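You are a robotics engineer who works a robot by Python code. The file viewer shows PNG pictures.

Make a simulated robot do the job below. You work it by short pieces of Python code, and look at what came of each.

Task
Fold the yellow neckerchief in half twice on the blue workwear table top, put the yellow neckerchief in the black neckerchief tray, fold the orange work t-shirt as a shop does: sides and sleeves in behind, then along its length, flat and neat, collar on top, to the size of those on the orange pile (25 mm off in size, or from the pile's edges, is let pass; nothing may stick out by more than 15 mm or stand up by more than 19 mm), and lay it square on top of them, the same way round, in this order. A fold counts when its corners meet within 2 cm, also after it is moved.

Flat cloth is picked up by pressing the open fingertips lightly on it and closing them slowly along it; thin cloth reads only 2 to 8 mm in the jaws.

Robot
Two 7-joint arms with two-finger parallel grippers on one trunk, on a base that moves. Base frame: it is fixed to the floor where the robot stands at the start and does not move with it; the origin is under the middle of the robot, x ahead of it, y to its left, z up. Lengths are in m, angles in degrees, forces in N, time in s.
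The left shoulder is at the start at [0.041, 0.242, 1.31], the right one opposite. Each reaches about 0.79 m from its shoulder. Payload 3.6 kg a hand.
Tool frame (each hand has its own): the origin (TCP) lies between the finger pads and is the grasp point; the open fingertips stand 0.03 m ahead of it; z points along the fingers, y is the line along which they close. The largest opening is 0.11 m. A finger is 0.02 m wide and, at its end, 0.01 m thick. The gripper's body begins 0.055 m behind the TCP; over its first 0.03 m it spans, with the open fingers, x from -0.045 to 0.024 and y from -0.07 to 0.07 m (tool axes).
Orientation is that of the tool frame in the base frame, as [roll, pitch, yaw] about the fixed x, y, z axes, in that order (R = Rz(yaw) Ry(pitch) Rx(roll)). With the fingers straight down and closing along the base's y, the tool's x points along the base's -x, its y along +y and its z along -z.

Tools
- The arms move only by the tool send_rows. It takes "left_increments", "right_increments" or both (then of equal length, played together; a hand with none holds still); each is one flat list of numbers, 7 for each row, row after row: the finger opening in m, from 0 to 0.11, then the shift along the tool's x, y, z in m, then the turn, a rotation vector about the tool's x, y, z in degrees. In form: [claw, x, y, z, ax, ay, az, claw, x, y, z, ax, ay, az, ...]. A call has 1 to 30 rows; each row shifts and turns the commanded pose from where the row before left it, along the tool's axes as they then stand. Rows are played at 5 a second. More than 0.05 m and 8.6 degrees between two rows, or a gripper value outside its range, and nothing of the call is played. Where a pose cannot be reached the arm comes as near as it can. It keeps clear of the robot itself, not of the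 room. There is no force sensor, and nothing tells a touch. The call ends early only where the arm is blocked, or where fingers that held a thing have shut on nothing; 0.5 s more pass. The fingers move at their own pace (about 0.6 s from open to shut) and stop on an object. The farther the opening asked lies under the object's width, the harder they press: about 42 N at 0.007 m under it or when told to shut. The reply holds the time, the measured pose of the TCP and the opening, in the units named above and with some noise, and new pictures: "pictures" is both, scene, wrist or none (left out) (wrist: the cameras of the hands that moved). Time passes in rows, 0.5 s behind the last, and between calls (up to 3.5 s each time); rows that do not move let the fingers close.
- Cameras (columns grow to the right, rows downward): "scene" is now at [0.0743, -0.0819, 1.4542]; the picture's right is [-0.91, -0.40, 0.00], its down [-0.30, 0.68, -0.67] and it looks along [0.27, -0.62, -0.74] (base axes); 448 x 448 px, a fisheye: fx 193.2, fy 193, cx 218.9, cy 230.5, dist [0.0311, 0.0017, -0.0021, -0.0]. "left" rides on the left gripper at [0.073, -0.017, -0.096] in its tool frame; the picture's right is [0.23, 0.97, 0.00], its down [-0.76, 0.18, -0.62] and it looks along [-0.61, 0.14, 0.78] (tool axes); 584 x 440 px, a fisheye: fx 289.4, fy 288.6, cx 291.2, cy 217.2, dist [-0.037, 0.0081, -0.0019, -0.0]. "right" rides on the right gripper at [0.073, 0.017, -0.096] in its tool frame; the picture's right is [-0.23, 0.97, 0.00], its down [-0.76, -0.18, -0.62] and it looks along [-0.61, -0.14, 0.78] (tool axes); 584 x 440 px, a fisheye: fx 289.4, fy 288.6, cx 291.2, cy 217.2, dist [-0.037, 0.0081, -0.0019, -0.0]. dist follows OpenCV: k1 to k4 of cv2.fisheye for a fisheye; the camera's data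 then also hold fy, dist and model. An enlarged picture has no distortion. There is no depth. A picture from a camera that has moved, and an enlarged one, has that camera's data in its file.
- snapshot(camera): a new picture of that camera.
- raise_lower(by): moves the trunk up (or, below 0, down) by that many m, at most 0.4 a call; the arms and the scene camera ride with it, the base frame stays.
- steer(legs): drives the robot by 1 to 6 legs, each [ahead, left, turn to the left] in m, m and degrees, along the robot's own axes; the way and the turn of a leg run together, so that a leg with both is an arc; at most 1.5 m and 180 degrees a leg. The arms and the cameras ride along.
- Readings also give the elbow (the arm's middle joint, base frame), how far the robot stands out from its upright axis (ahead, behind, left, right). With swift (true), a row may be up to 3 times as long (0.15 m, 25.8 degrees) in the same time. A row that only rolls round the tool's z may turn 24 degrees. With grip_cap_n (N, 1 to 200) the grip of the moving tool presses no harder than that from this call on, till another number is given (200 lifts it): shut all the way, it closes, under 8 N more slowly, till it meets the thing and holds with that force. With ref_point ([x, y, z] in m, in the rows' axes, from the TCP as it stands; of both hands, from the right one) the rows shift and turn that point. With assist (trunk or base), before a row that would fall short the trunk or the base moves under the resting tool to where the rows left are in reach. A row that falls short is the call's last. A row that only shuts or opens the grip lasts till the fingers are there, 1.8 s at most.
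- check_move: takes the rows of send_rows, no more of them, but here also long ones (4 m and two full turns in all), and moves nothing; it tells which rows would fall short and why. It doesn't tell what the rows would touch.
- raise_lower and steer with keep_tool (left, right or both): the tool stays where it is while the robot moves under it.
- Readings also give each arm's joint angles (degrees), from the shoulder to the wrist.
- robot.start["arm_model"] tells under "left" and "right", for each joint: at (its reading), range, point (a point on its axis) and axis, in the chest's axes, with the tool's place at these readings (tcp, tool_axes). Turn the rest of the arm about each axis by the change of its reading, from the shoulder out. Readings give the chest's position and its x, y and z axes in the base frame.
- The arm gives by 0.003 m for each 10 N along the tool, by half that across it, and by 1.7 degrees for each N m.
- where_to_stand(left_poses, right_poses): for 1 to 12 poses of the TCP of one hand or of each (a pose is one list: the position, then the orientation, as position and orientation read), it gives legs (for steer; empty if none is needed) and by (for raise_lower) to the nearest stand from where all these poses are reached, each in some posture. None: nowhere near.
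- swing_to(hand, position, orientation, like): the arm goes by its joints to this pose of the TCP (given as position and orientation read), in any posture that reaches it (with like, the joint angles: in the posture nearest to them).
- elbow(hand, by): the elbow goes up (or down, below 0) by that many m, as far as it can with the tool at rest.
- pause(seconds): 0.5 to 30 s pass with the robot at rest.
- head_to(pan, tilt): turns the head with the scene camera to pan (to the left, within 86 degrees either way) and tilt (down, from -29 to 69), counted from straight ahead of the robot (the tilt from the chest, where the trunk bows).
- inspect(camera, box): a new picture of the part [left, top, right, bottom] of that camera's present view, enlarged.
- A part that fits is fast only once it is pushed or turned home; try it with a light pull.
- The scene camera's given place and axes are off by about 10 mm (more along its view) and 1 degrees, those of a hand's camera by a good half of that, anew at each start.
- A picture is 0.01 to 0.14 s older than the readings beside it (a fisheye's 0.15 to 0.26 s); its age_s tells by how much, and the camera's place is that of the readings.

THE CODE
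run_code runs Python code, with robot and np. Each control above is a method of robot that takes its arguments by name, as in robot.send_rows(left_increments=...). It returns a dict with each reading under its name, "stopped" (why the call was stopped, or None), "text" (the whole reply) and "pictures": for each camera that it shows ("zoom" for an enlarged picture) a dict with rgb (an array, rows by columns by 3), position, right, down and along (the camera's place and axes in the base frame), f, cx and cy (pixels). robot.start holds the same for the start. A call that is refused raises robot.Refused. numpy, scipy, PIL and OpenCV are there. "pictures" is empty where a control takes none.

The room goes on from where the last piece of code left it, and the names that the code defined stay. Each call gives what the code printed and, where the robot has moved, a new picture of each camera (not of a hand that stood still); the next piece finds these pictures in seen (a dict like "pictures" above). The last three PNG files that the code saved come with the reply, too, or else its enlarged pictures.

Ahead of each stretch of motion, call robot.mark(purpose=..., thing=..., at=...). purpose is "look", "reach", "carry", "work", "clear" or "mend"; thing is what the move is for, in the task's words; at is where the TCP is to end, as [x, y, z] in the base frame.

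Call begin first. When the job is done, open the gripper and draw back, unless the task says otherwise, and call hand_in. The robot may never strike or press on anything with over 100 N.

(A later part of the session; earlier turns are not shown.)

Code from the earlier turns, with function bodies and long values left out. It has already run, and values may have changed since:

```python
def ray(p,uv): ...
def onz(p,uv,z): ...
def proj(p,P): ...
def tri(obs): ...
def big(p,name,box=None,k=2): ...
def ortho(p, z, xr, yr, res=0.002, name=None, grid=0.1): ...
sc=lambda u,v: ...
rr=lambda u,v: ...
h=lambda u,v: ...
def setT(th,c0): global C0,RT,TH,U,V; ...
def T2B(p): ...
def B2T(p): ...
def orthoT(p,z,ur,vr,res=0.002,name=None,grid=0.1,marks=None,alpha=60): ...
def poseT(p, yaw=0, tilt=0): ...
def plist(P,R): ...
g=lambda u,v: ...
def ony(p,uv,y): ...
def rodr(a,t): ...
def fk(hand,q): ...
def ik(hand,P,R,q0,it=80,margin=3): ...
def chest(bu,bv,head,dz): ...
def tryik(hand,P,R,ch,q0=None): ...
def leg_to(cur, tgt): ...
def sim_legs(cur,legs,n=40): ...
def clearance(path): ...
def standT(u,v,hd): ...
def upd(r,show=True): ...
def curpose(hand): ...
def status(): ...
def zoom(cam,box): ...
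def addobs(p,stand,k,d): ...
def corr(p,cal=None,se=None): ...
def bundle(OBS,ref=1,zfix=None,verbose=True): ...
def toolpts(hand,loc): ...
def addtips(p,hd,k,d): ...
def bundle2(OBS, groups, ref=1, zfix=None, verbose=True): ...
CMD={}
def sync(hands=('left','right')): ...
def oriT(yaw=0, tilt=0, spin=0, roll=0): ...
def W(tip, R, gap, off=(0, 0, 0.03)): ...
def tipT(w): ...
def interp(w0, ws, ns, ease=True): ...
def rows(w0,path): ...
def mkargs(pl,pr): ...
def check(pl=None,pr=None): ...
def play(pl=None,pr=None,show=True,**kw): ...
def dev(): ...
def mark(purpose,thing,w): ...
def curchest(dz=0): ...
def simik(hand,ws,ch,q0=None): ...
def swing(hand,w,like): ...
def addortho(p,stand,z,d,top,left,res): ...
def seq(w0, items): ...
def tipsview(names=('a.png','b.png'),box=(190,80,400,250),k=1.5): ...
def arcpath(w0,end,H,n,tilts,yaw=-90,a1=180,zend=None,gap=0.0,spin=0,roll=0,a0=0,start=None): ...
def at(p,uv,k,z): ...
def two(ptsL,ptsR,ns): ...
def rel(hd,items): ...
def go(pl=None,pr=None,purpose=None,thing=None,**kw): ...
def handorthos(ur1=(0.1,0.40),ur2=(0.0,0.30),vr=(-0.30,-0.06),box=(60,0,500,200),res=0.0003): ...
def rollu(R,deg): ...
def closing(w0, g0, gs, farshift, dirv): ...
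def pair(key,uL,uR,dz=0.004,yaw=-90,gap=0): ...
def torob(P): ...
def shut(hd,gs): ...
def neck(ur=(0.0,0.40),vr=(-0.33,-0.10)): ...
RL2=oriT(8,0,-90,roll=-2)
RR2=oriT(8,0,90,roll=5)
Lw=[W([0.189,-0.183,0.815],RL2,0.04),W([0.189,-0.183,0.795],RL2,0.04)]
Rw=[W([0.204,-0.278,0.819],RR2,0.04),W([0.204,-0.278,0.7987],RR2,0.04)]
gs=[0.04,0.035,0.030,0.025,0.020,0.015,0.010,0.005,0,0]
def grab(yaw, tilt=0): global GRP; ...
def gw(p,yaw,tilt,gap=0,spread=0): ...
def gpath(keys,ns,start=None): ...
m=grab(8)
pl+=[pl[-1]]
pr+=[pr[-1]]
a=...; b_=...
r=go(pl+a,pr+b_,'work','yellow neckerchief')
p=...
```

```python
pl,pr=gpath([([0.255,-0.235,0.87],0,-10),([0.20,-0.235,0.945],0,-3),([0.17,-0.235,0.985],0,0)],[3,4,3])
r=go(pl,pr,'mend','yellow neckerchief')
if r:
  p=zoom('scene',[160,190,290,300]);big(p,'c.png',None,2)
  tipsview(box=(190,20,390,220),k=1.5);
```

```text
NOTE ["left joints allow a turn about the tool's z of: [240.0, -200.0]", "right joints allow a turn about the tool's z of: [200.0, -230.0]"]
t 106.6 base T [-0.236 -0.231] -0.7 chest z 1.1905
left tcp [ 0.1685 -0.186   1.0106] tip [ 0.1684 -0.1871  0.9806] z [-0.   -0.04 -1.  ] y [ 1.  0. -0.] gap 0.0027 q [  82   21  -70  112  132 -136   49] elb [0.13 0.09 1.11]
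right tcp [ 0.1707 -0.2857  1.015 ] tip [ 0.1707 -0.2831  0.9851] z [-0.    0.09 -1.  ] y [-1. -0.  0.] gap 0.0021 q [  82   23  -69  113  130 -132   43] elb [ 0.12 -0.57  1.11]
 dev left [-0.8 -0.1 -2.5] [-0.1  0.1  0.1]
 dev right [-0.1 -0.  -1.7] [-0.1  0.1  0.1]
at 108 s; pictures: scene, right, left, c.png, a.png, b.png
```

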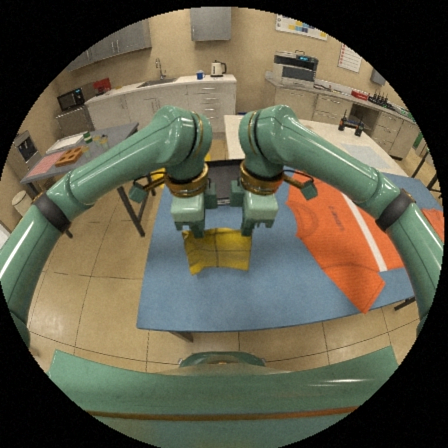

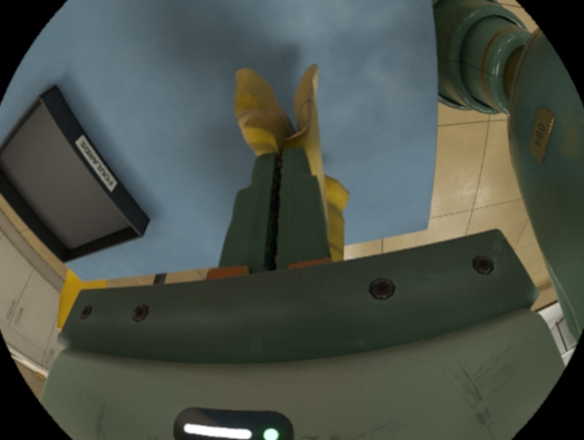

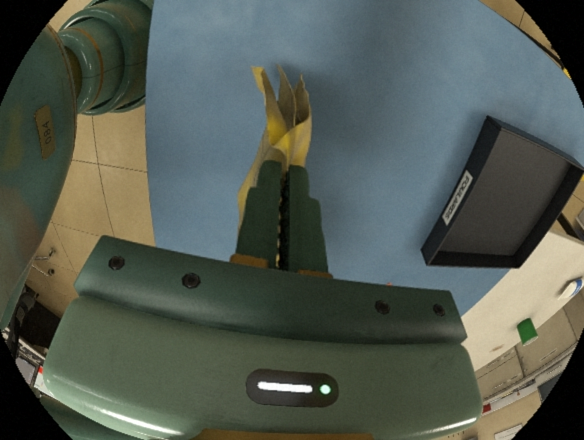

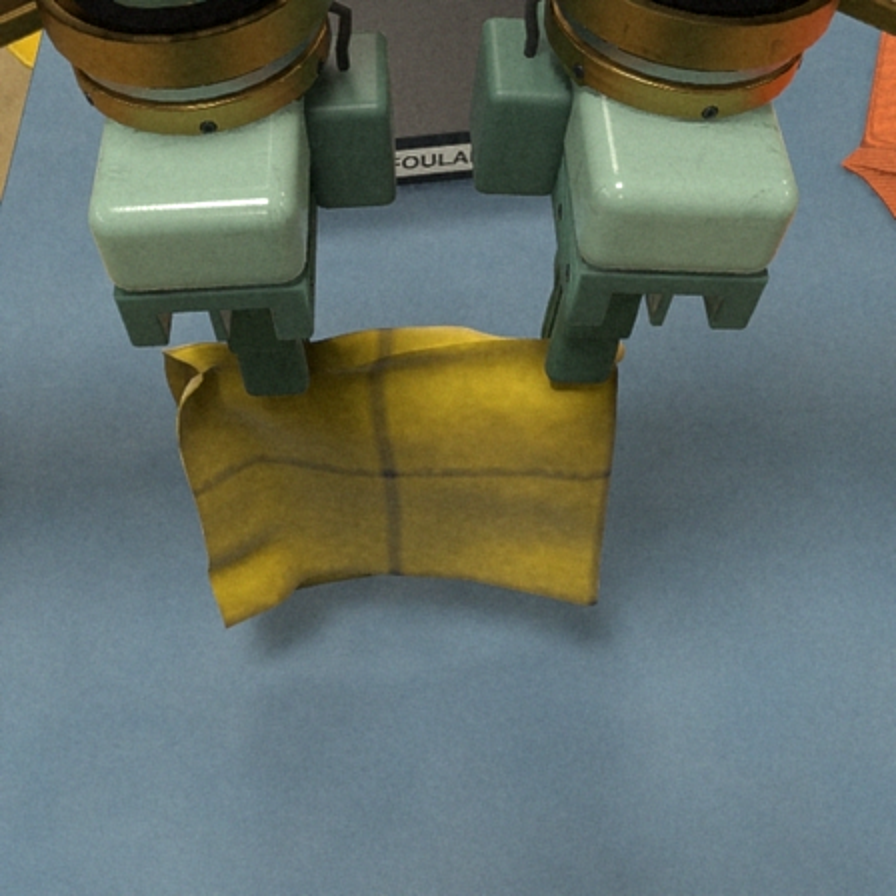

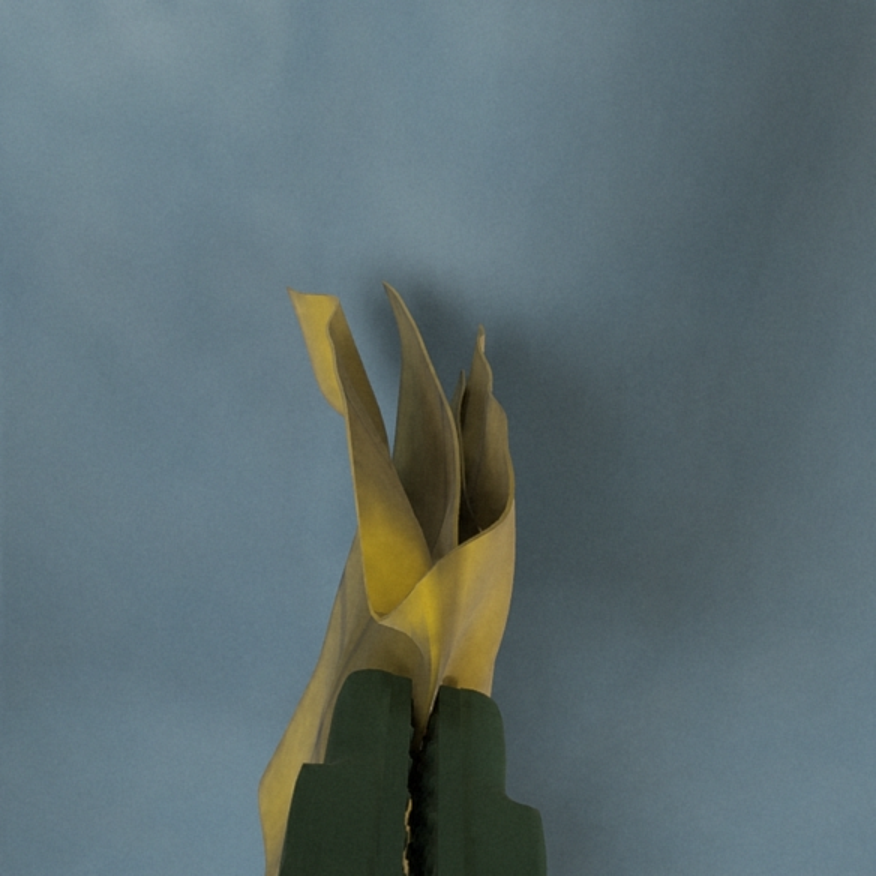

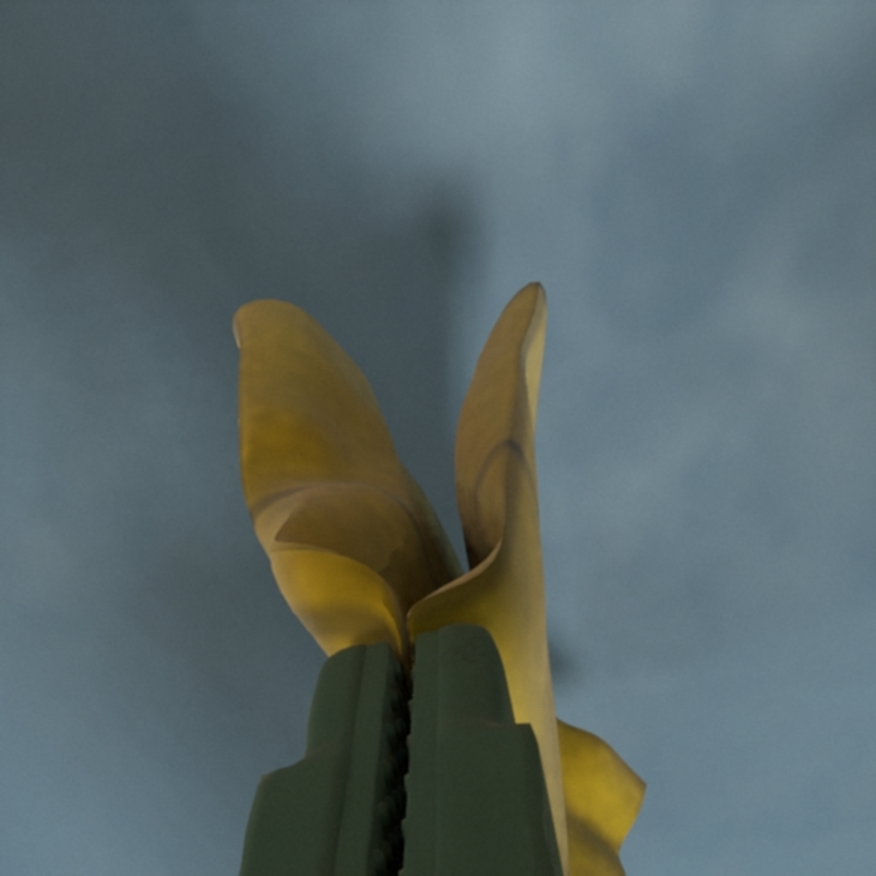

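```python
pl,pr=gpath([([0.355,-0.235,0.965],0,5)],[7]);pl+=[pl[-1]];pr+=[pr[-1]]
a,b_=gpath([([0.315,-0.235,0.938],0,8),([0.255,-0.235,0.916],0,14),([0.19,-0.235,0.866],0,25),([0.13,-0.235,0.816],0,35)],[4,4,5,5],(pl[-1],pr[-1]))
r=go(pl+a,pr+b_,'work','yellow neckerchief')
if r:
  p=zoom('scene',[170,215,275,305]);orthoT([corr(p)],0.80,(0.08,0.33),(-0.34,-0.11),0.00025,'c.png',grid=0.05)
  pL=zoom('left',[250,60,490,260]);pR=zoom('right',[70,60,310,260]);big(pL,'a.png',None,2);big(pR,'b.png',None,2)
```

```text
NOTE ["left joints allow a turn about the tool's z of: [270.0, -160.0]", "right joints allow a turn about the tool's z of: [160.0, -260.0]"]
t 113.9 base T [-0.2359 -0.2311] -0.7 chest z 1.1901
left tcp [ 0.1123 -0.1863  0.8375] tip [ 0.1294 -0.1875  0.8128] z [ 0.57 -0.04 -0.82] y [0.82 0.   0.57] gap 0.0027 q [  42   23  -83  127   48 -129   42] elb [0.01 0.11 0.94]
right tcp [ 0.1123 -0.2857  0.8409] tip [ 0.1294 -0.283   0.8164] z [ 0.57  0.09 -0.82] y [-0.82  0.   -0.57] gap 0.0021 q [  40   26  -80  130   43 -121   33] elb [-0.01 -0.59  0.94]
 dev left [-1.  -0.6 -1.2] [-0.3  0.3 -0.1]
 dev right [-0.2  0.1 -1.6] [0.1 0.1 0. ]
at 114 s; pictures: scene, right, left, c.png, a.png, b.png
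```

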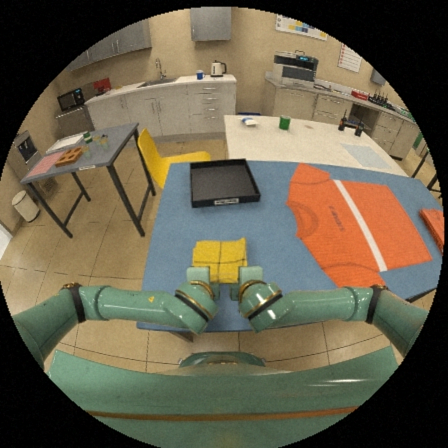

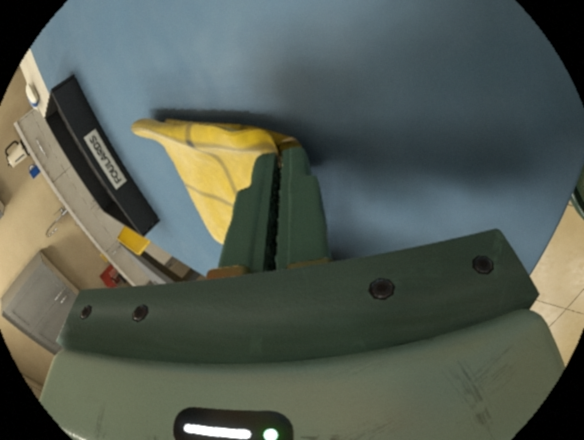

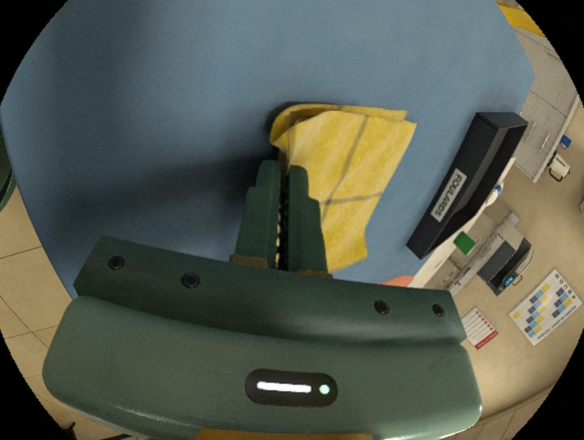

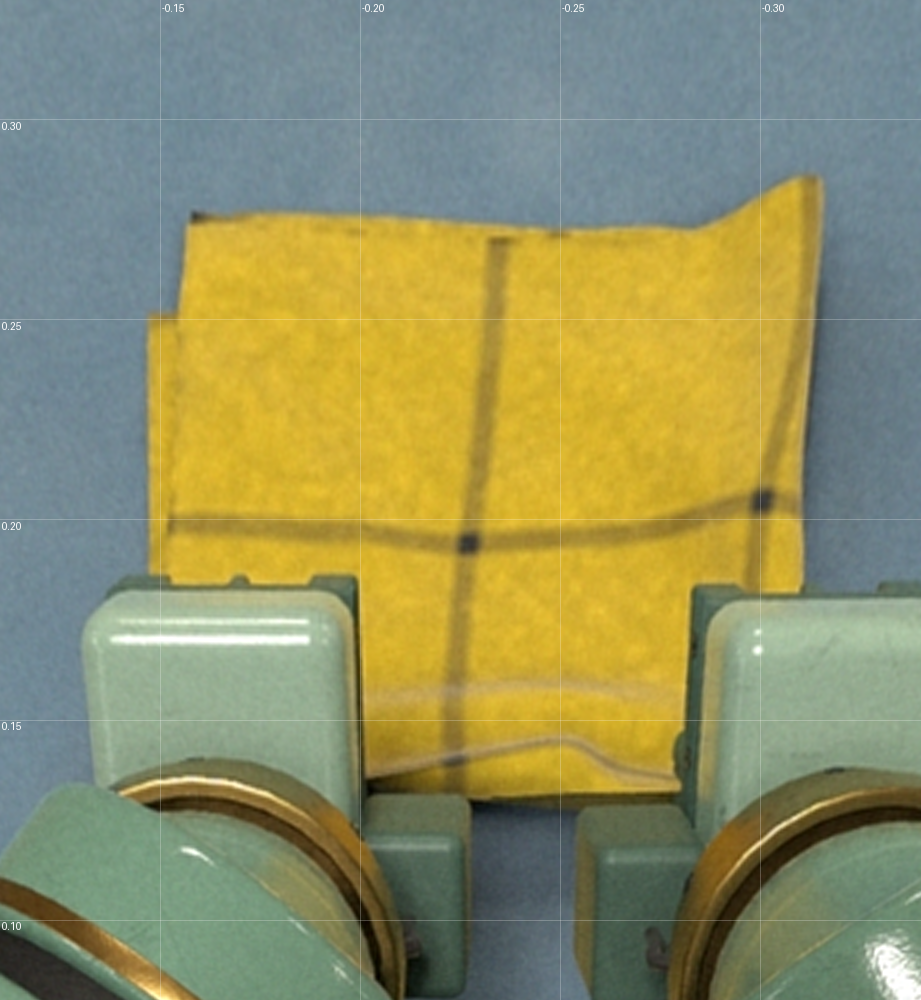

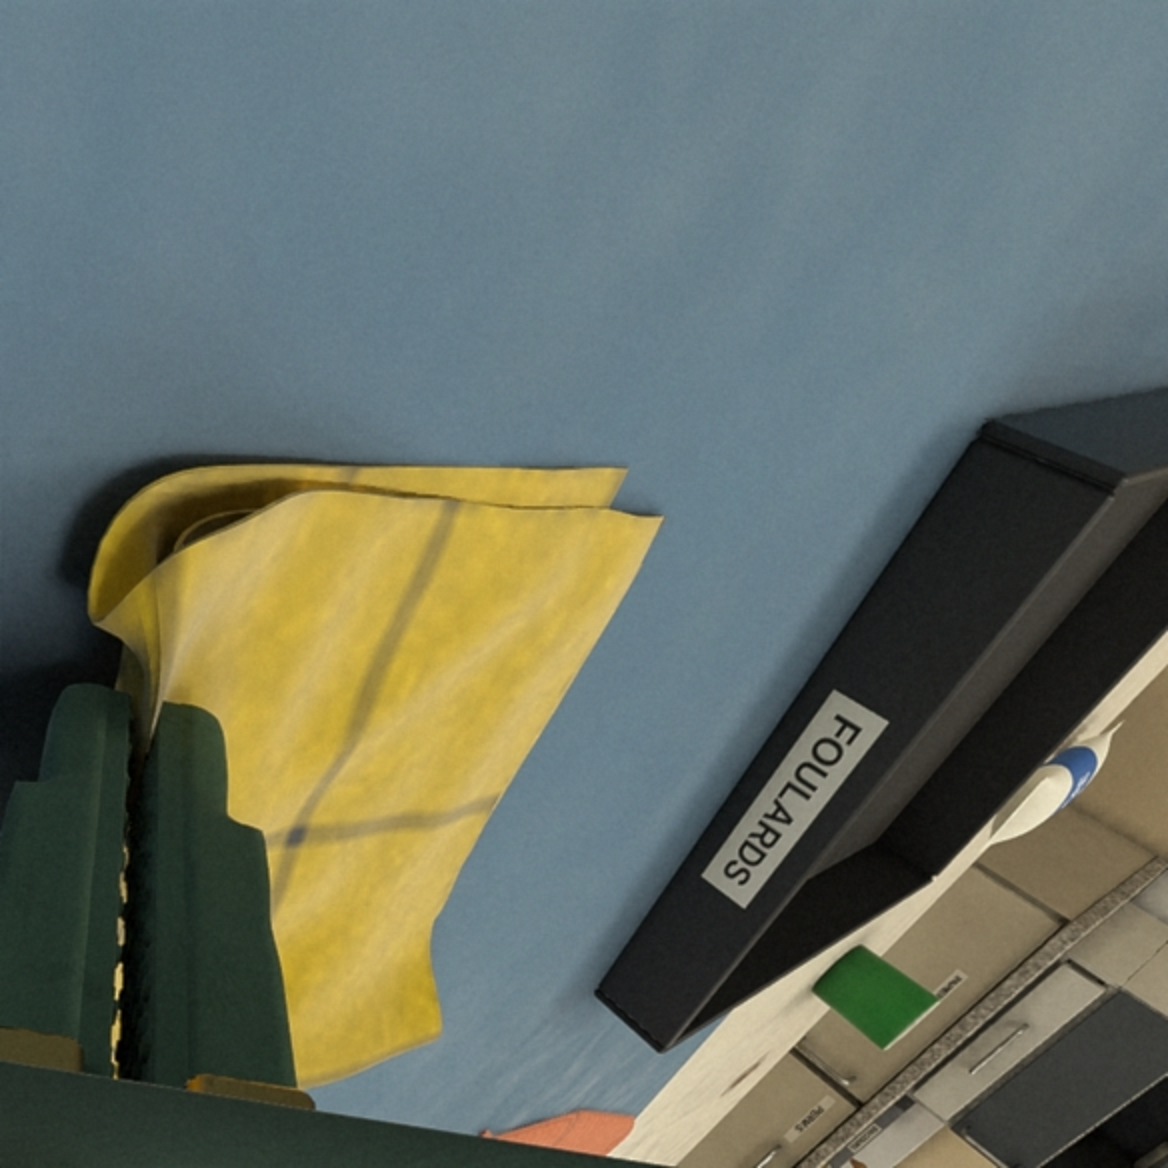

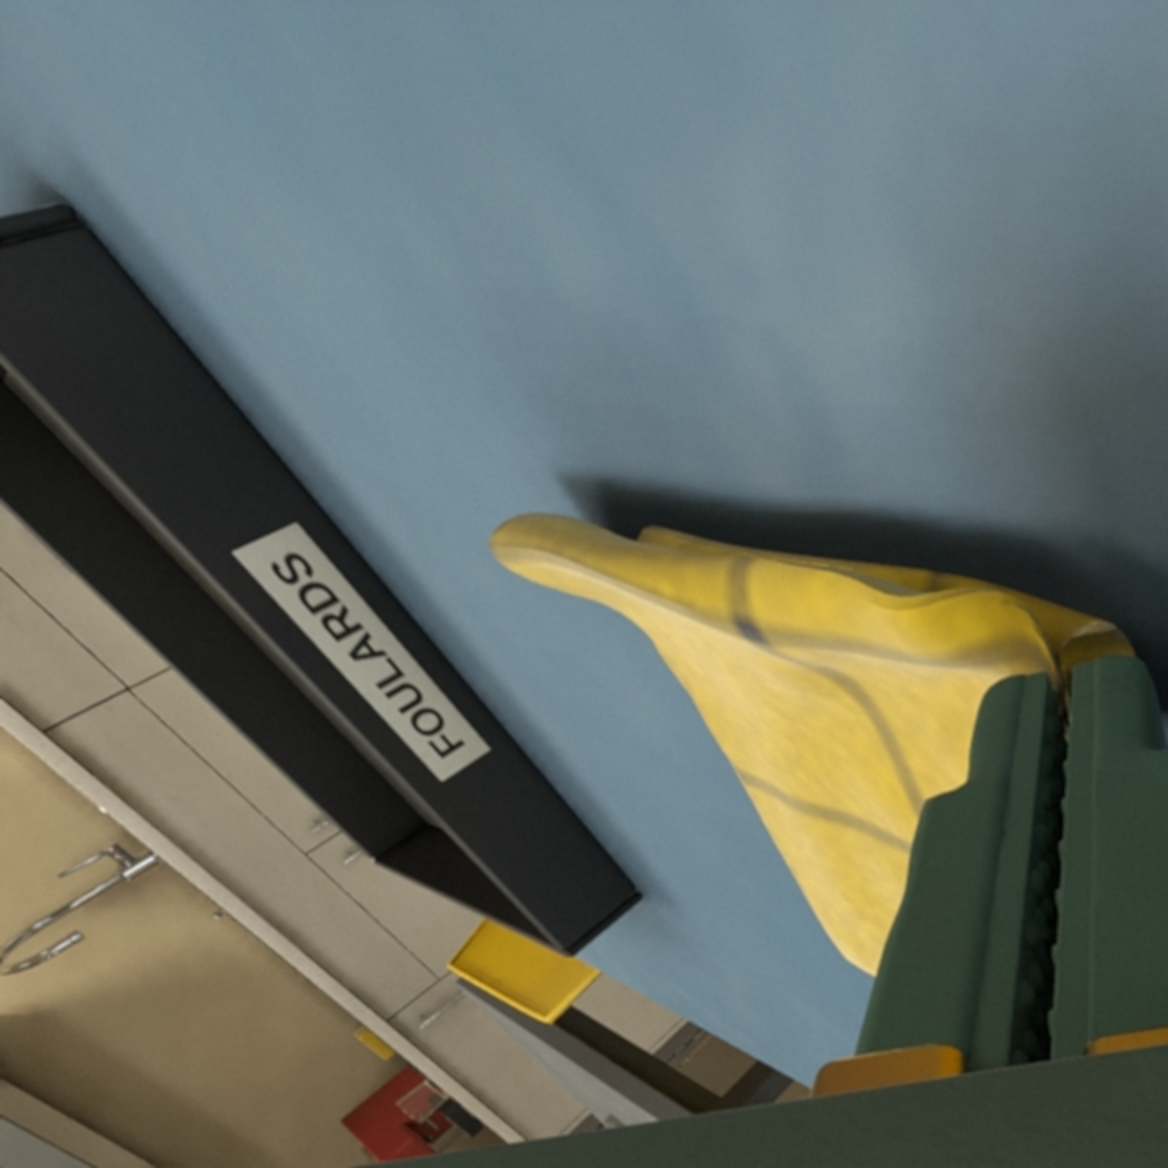

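```python
qs=zoom('scene',[185,232,255,275]);big(qs,'a.png',None,2.5)
qL=zoom('left',[365,85,435,155]);big(qL,'b.png',None,1.5)
qR=zoom('right',[120,95,230,165]);big(qR,'c.png',None,2)
print('bottom corner',at(pL,(627,468),2,0.7965),'i1 mark',at(pL,(352,470),2,0.7965),'top corner',at(pL,(662,518),2,0.802),'top i3',at(pL,(452,503),2,0.803))
```

```text
bottom corner [ 0.2524 -0.1498  0.7965] i1 mark [ 0.1734 -0.1512  0.7965] top corner [ 0.2658 -0.158   0.802 ] top i3 [ 0.1931 -0.1539  0.803 ]
at 114 s; pictures: a.png, b.png, c.png
```

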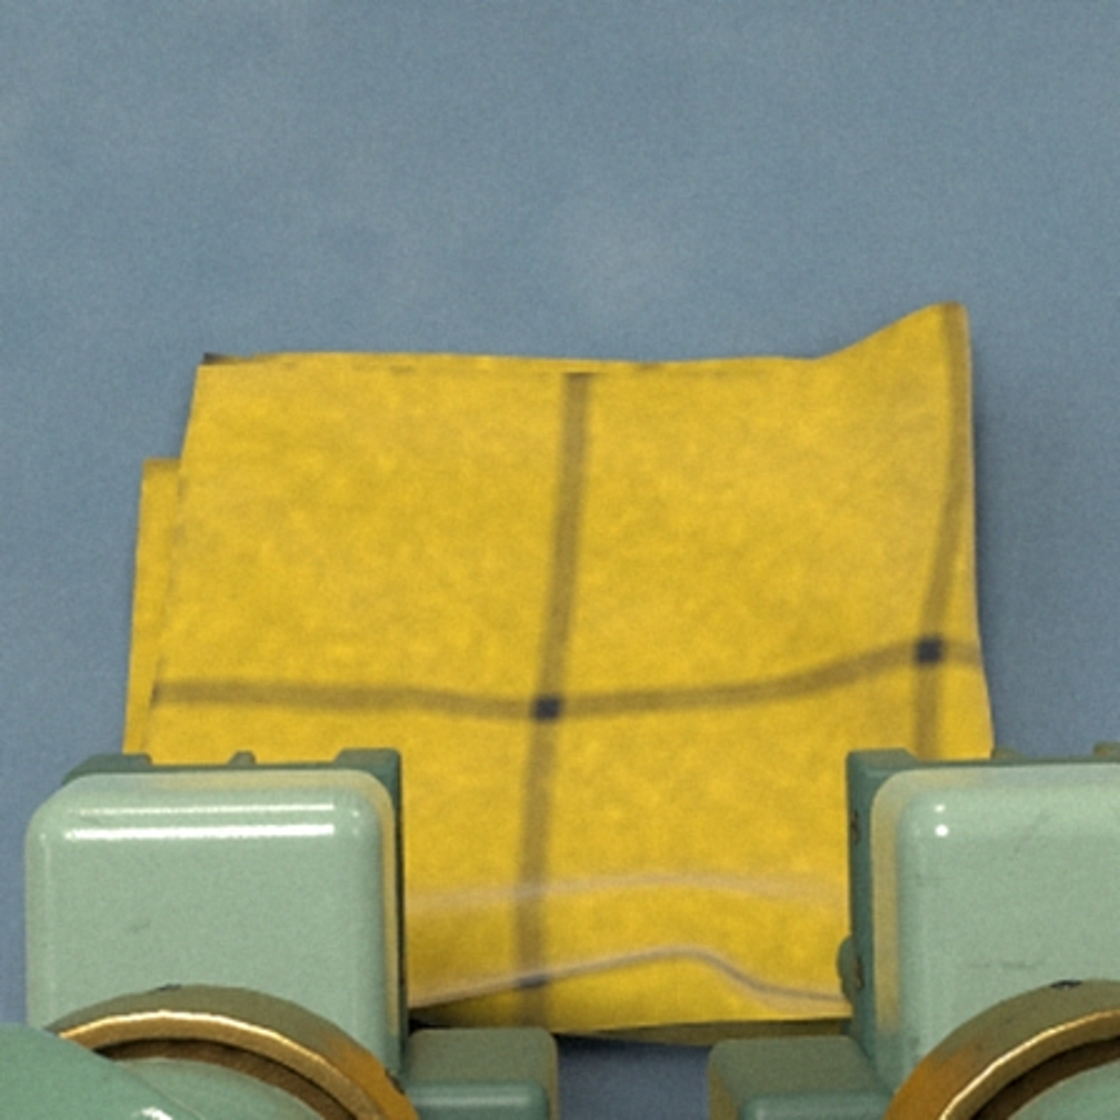

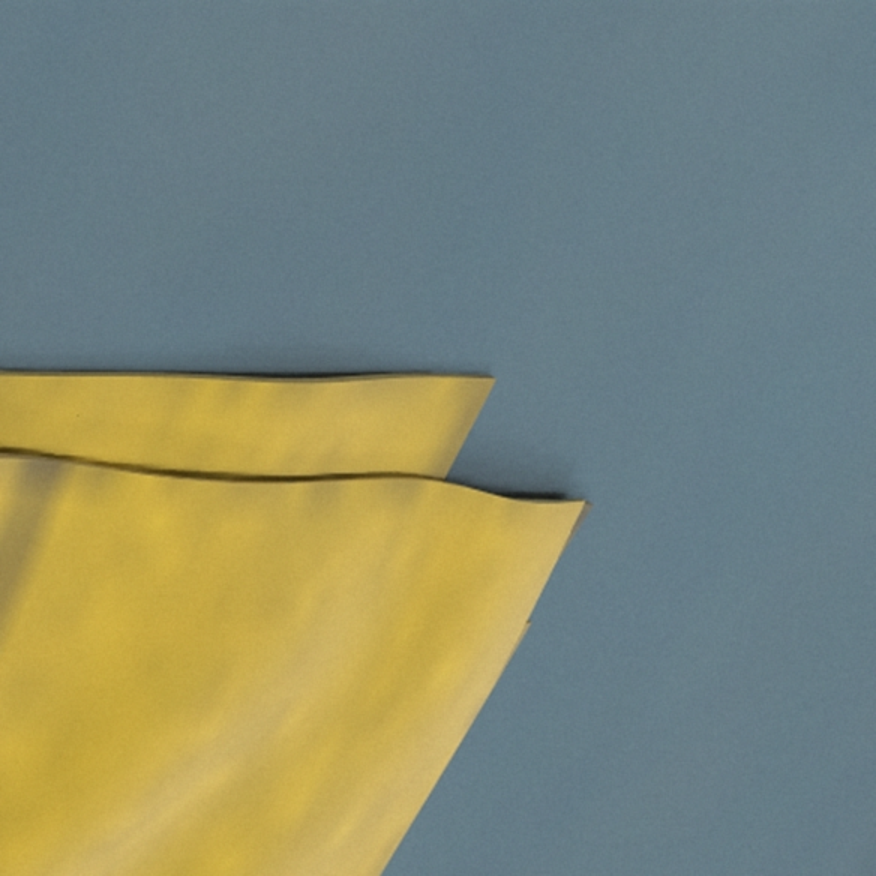

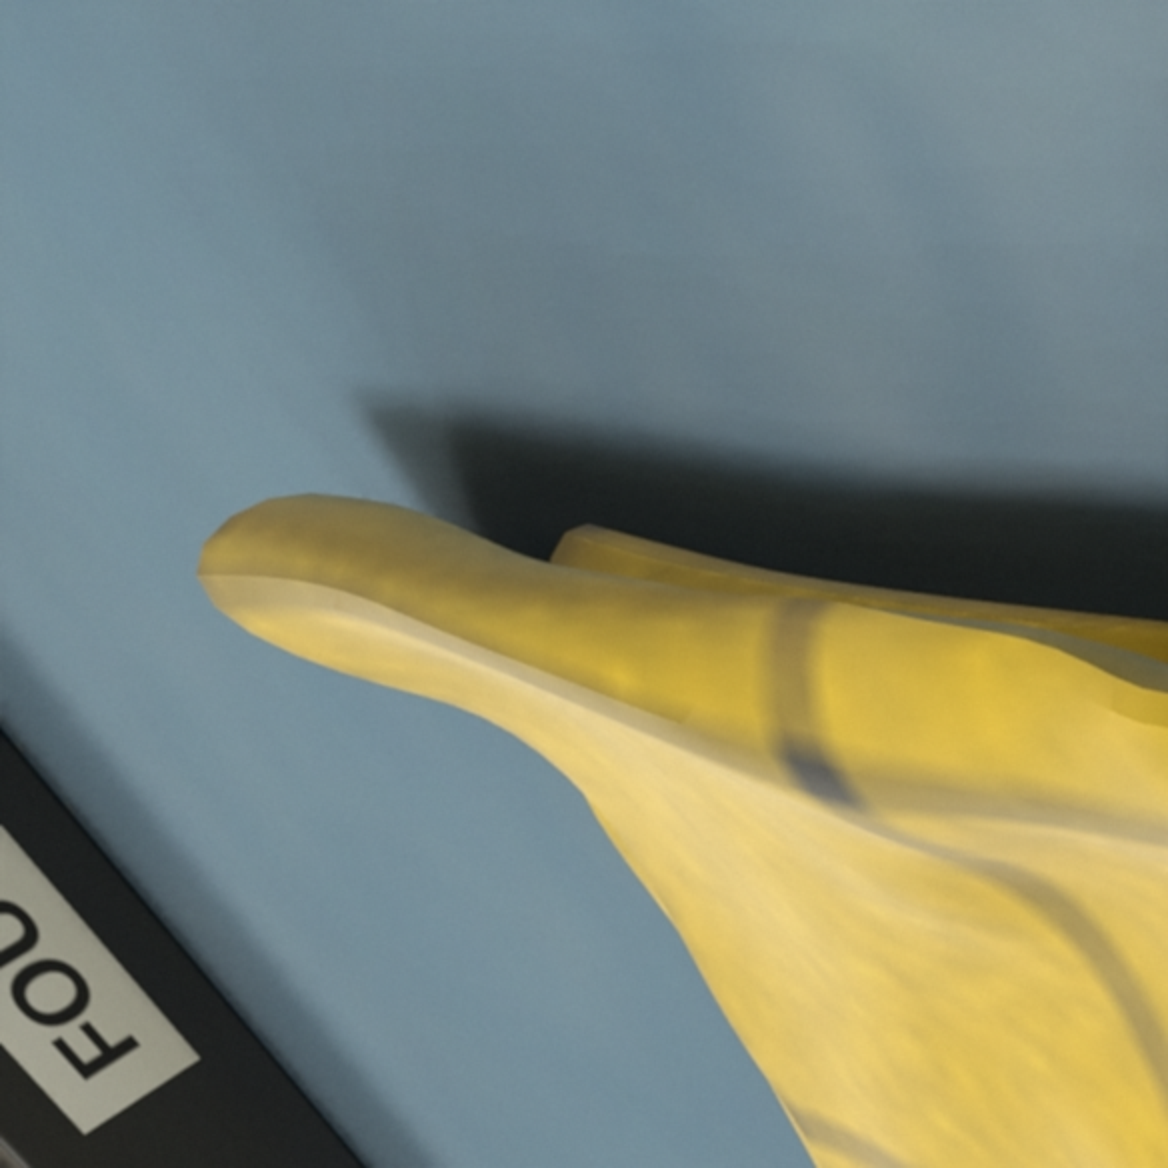

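```python
def kk(uv,k): return ((uv[0]+.5)/k-.5,(uv[1]+.5)/k-.5)
def tri2(*o):
    X,e=tri([(corr(p),kk(uv,k)) for p,uv,k in o]);return np.round(B2T(X),4),np.round(e,4)
print('bottom',tri2((qs,(143,460),2.5),(qL,(495,378),1.5)))
print('top',tri2((qs,(199,366),2.5),(qL,(586,501),1.5)))
print('00',tri2((qs,(204,354),2.5),(qL,(592,504),1.5)))
for z_ in(0.797,0.800,0.803): print(z_,'L:',at(qL,(495,378),1.5,z_),at(qL,(586,501),1.5,z_),at(qL,(592,504),1.5,z_),at(qL,(530,622),1.5,z_),'S:',at(qs,(143,460),2.5,z_),at(qs,(199,366),2.5,z_),at(qs,(204,354),2.5,z_))
print('tube top',tri2((qs,(952,303),2.5),(qR,(200,572),2)),'dot',tri2((qs,(930,650),2.5),(qR,(820,778),2)))
for z_ in(0.802,0.807,0.812): print(z_,'bottom tube end',at(qR,(585,525),2,z_))
print('shadow tips',at(qR,(360,395),2,0.798),at(qR,(455,420),2,0.798))
```

```text
bottom (array([ 0.2514, -0.1481,  0.7984]), array([0.0016, 0.0016]))
top (array([ 0.2734, -0.1581,  0.7993]), array([0.0014, 0.0014]))
00 (array([ 0.2771, -0.1589,  0.7982]), array([0.0014, 0.0014]))
0.797 L: [ 0.2522 -0.1497  0.797 ] [ 0.2766 -0.1602  0.797 ] [ 0.2778 -0.1605  0.797 ] [ 0.2788 -0.1716  0.797 ] S: [ 0.2532 -0.1465  0.797 ] [ 0.2759 -0.1566  0.797 ] [ 0.2788 -0.1575  0.797 ]
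0.8 L: [ 0.2468 -0.1485  0.8   ] [ 0.2705 -0.1587  0.8   ] [ 0.2718 -0.159   0.8   ] [ 0.2727 -0.1698  0.8   ] S: [ 0.2513 -0.147   0.8   ] [ 0.2738 -0.157   0.8   ] [ 0.2768 -0.1579  0.8   ]
0.803 L: [ 0.2414 -0.1473  0.803 ] [ 0.2645 -0.1573  0.803 ] [ 0.2657 -0.1575  0.803 ] [ 0.2666 -0.168   0.803 ] S: [ 0.2494 -0.1474  0.803 ] [ 0.2718 -0.1574  0.803 ] [ 0.2747 -0.1583  0.803 ]
tube top (array([ 0.2695, -0.308 ,  0.8221]), array([0.0014, 0.0014])) dot (array([ 0.192 , -0.2962,  0.8211]), array([0.0019, 0.0019]))
0.802 bottom tube end [ 0.2402 -0.303   0.802 ]
0.807 bottom tube end [ 0.2302 -0.3058  0.807 ]
0.812 bottom tube end [ 0.2203 -0.3086  0.812 ]
shadow tips [ 0.2747 -0.312   0.798 ] [ 0.2602 -0.3099  0.798 ]
at 114 s; pictures: none, as the robot has not moved
```

```python
pl,pr=gpath([([0.128,-0.235,0.84],0,30),([0.10,-0.235,0.85],0,25),([0.065,-0.235,0.84],0,20)],[3,4,5])
r=go(pl,pr,'mend','yellow neckerchief')
if r:
  qs=zoom('scene',[180,240,260,310]);big(qs,'a.png',None,2)
  qL=zoom('left',[250,40,490,240]);qR=zoom('right',[70,40,310,240]);big(qL,'b.png',None,2);big(qR,'c.png',None,2)
```

```text
NOT PLAYED: left hand would fall short: row 10, 11, 12 (row 10: the arm would meet the robot's body; short by 0.007 m and 1.0 degrees; the last pose is in reach with the trunk moved by 0.05 m; with assist the robot looks for a place from which the rows are in reach)
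right hand would fall short: row 12 (row 12: the arm would meet the robot's body; short by 0.008 m and 1.0 degrees; the last pose is in reach with the trunk moved by 0.05 m; with assist the robot looks for a place from which the rows are in reach)
at 114 s; pictures: scene
```

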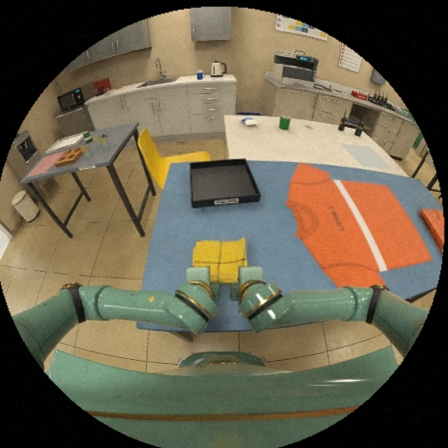

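```python
pl,pr=gpath([([0.128,-0.235,0.84],0,26),([0.10,-0.235,0.848],0,16),([0.068,-0.235,0.835],0,8)],[3,4,5])
r=go(pl,pr,'mend','yellow neckerchief')
if r:
  qs=zoom('scene',[180,240,260,310]);big(qs,'a.png',None,2)
  qL=zoom('left',[250,40,490,240]);qR=zoom('right',[70,40,310,240]);big(qL,'b.png',None,2);big(qR,'c.png',None,2)
```

```text
NOTE ["left joints allow a turn about the tool's z of: [230.0, -110.0]", "right joints allow a turn about the tool's z of: [120.0, -220.0]"]
t 116.9 base T [-0.2359 -0.2311] -0.7 chest z 1.1907
left tcp [ 0.0629 -0.1861  0.8612] tip [ 0.0669 -0.1871  0.8315] z [ 0.13 -0.03 -0.99] y [ 0.99 -0.    0.13] gap 0.0027 q [  49   21  -76  129   95 -141   57] elb [0.04 0.1  0.96]
right tcp [ 0.0647 -0.2854  0.865 ] tip [ 0.0688 -0.2828  0.8354] z [ 0.14  0.09 -0.99] y [-0.99  0.   -0.14] gap 0.0021 q [  45   24  -71  132   92 -139   49] elb [ 0.01 -0.57  0.96]
 dev left [-0.5 -0.2 -1.6] [ 0.1  0.3 -0. ]
 dev right [ 0.2  0.3 -1.5] [ 0.   0.1 -0.1]
at 117 s; pictures: scene, right, left, a.png, b.png, c.png
```

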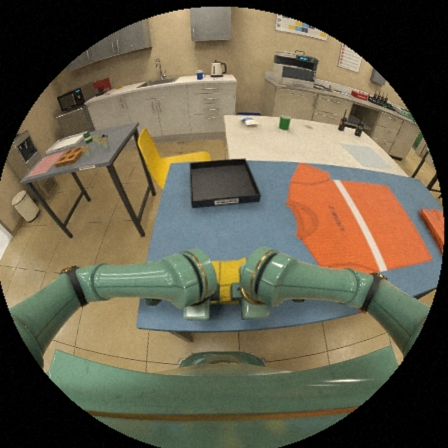

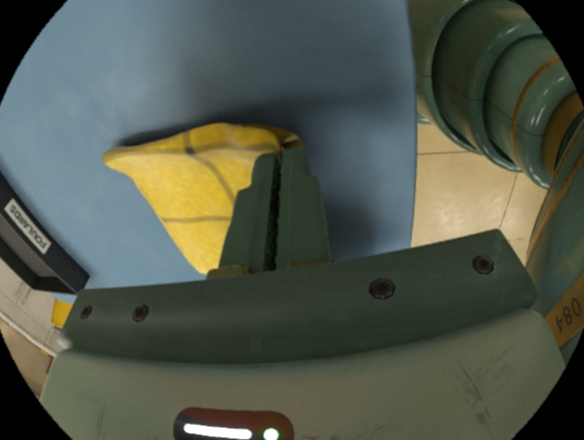

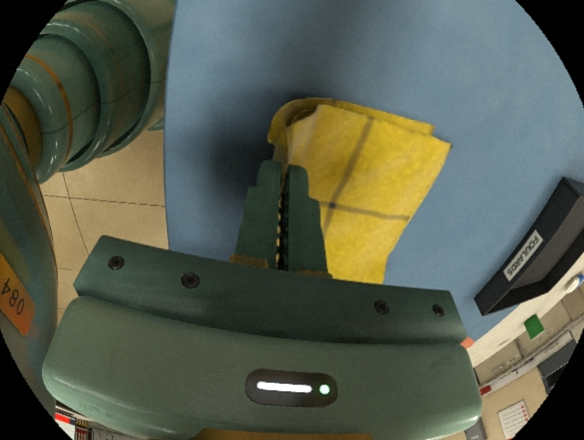

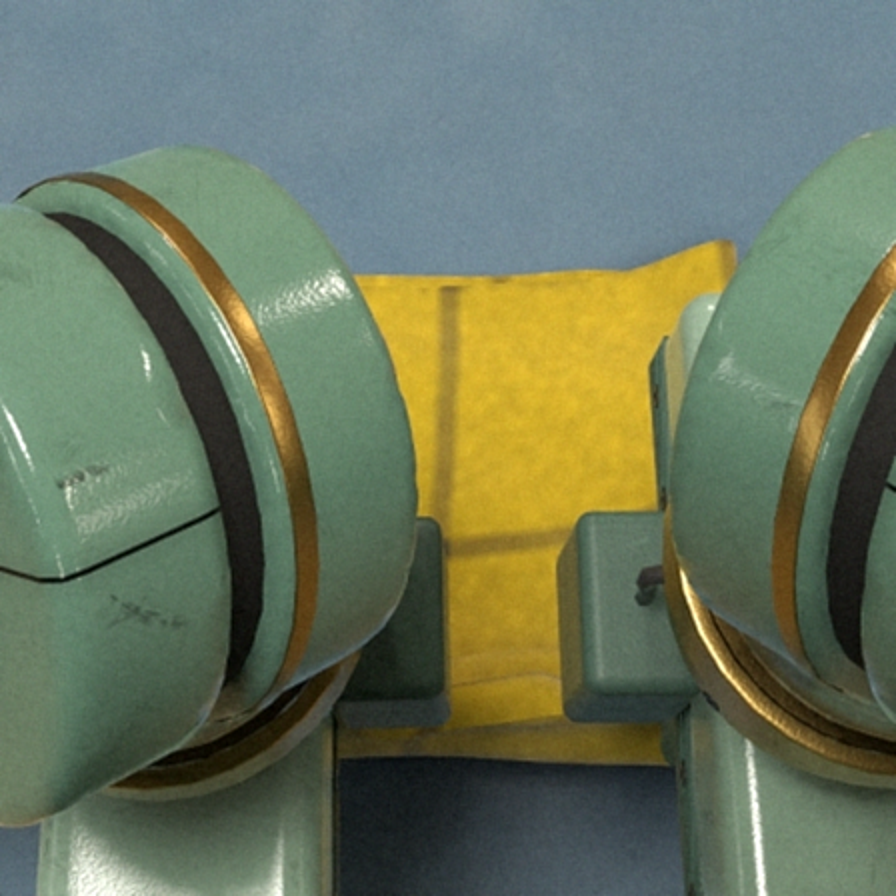

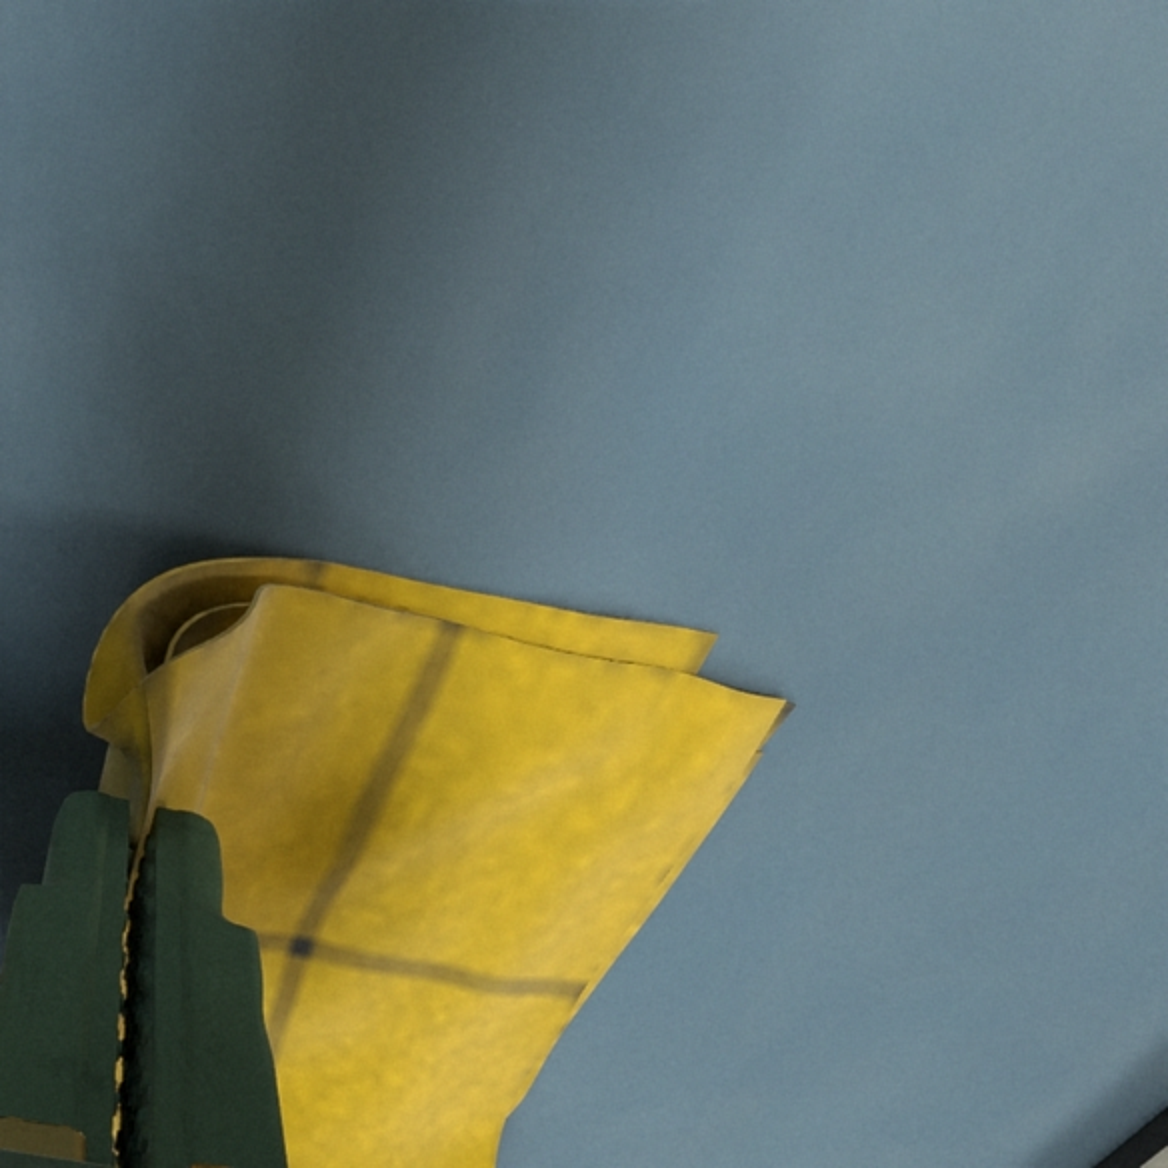

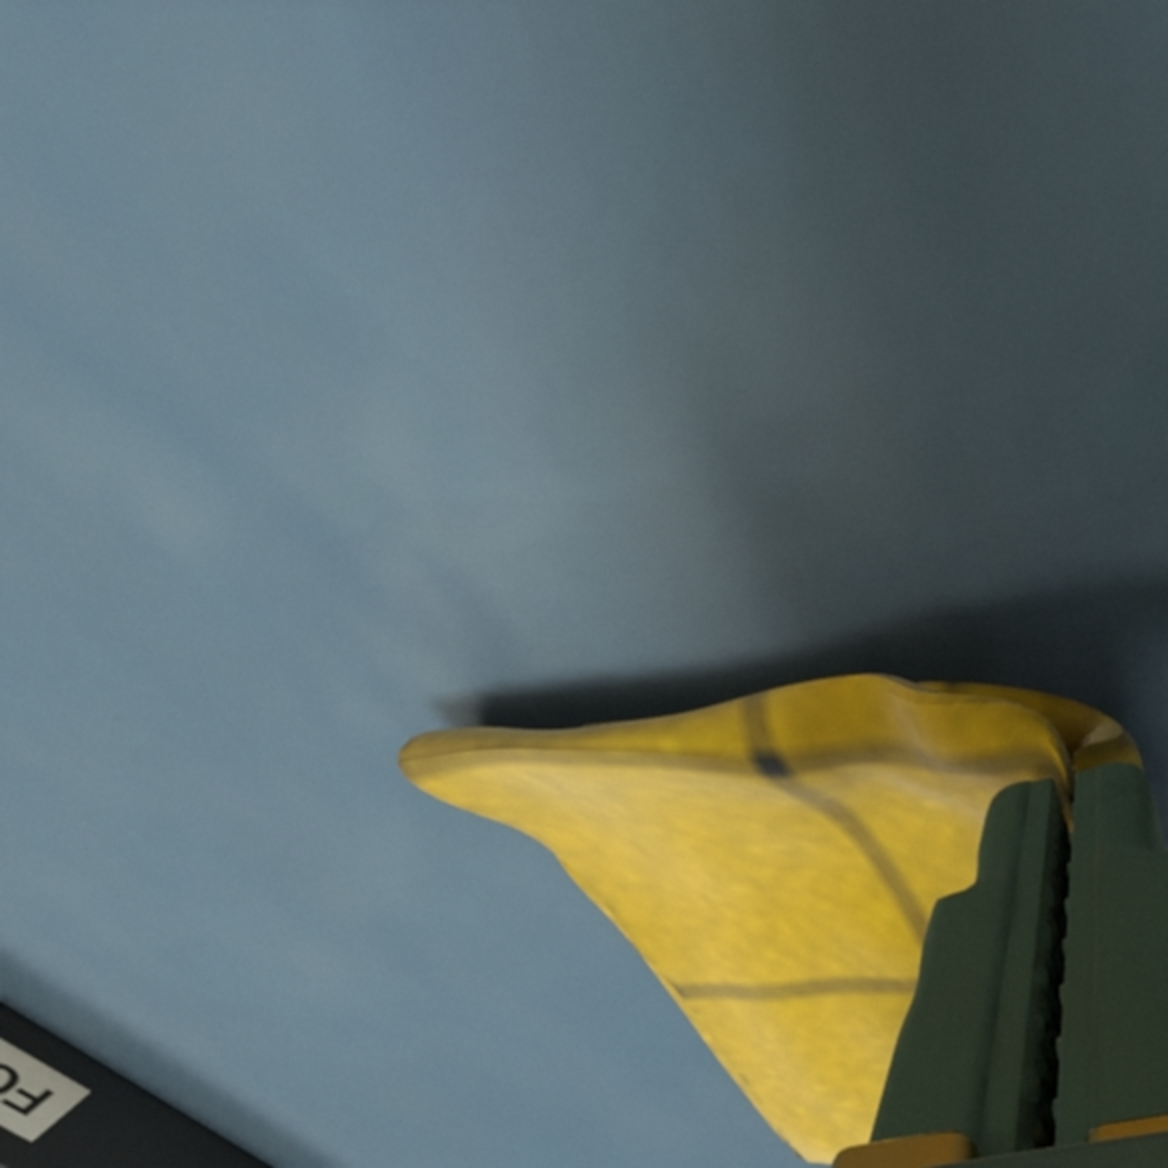

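```python
pl,pr=gpath([([0.058,-0.235,0.816],0,8),([0.058,-0.235,0.816],0,8,0.014),([0.056,-0.235,0.822],0,8,0.026),([0.06,-0.235,0.865],0,6,0.03)],[2,1,1,3])
pl+=interp(pl[-1],[W([0.13,-0.21,0.885],oriT(0,0,-130),0.03),W([0.205,-0.295,0.86],oriT(0,0,-180),0.03)],[6,7])
pr+=interp(pr[-1],[W([0.11,-0.41,0.90],oriT(0,0,120),0.03),W([0.16,-0.50,0.91],oriT(0,0,150),0.03)],[6,7])
r=go(pl,pr,'mend','yellow neckerchief')
if r:
  qs=zoom('scene',[180,240,270,320]);big(qs,'a.png',None,2)
  qL=zoom('left',[130,20,430,260]);big(qL,'b.png',None,2)
```

```text
NOTE ["left joints allow a turn about the tool's z of: [120.0, -240.0]", "right joints allow a turn about the tool's z of: [230.0, -140.0]"]
t 121.7 base T [-0.236 -0.231] -0.7 chest z 1.1915
left tcp [ 0.2041 -0.2953  0.888 ] tip [ 0.2039 -0.2954  0.858 ] z [-0.01 -0.   -1.  ] y [ 0. -1.  0.] gap 0.0286 q [  61   -4  -64   82   99 -137  -58] elb [ 0.09 -0.04  1.01]
right tcp [ 0.1599 -0.5001  0.9382] tip [ 0.1598 -0.5001  0.9082] z [-0. -0. -1.] y [-0.5  -0.87  0.  ] gap 0.0291 q [  49   53  -42  123  122 -139  -42] elb [-0.02 -0.71  1.05]
 dev left [-1.1 -0.4 -2. ] [-0.1  0.4  0. ]
 dev right [-0.2 -0.1 -1.8] [-0.1  0.2  0. ]
at 122 s; pictures: scene, right, left, a.png, b.png
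```

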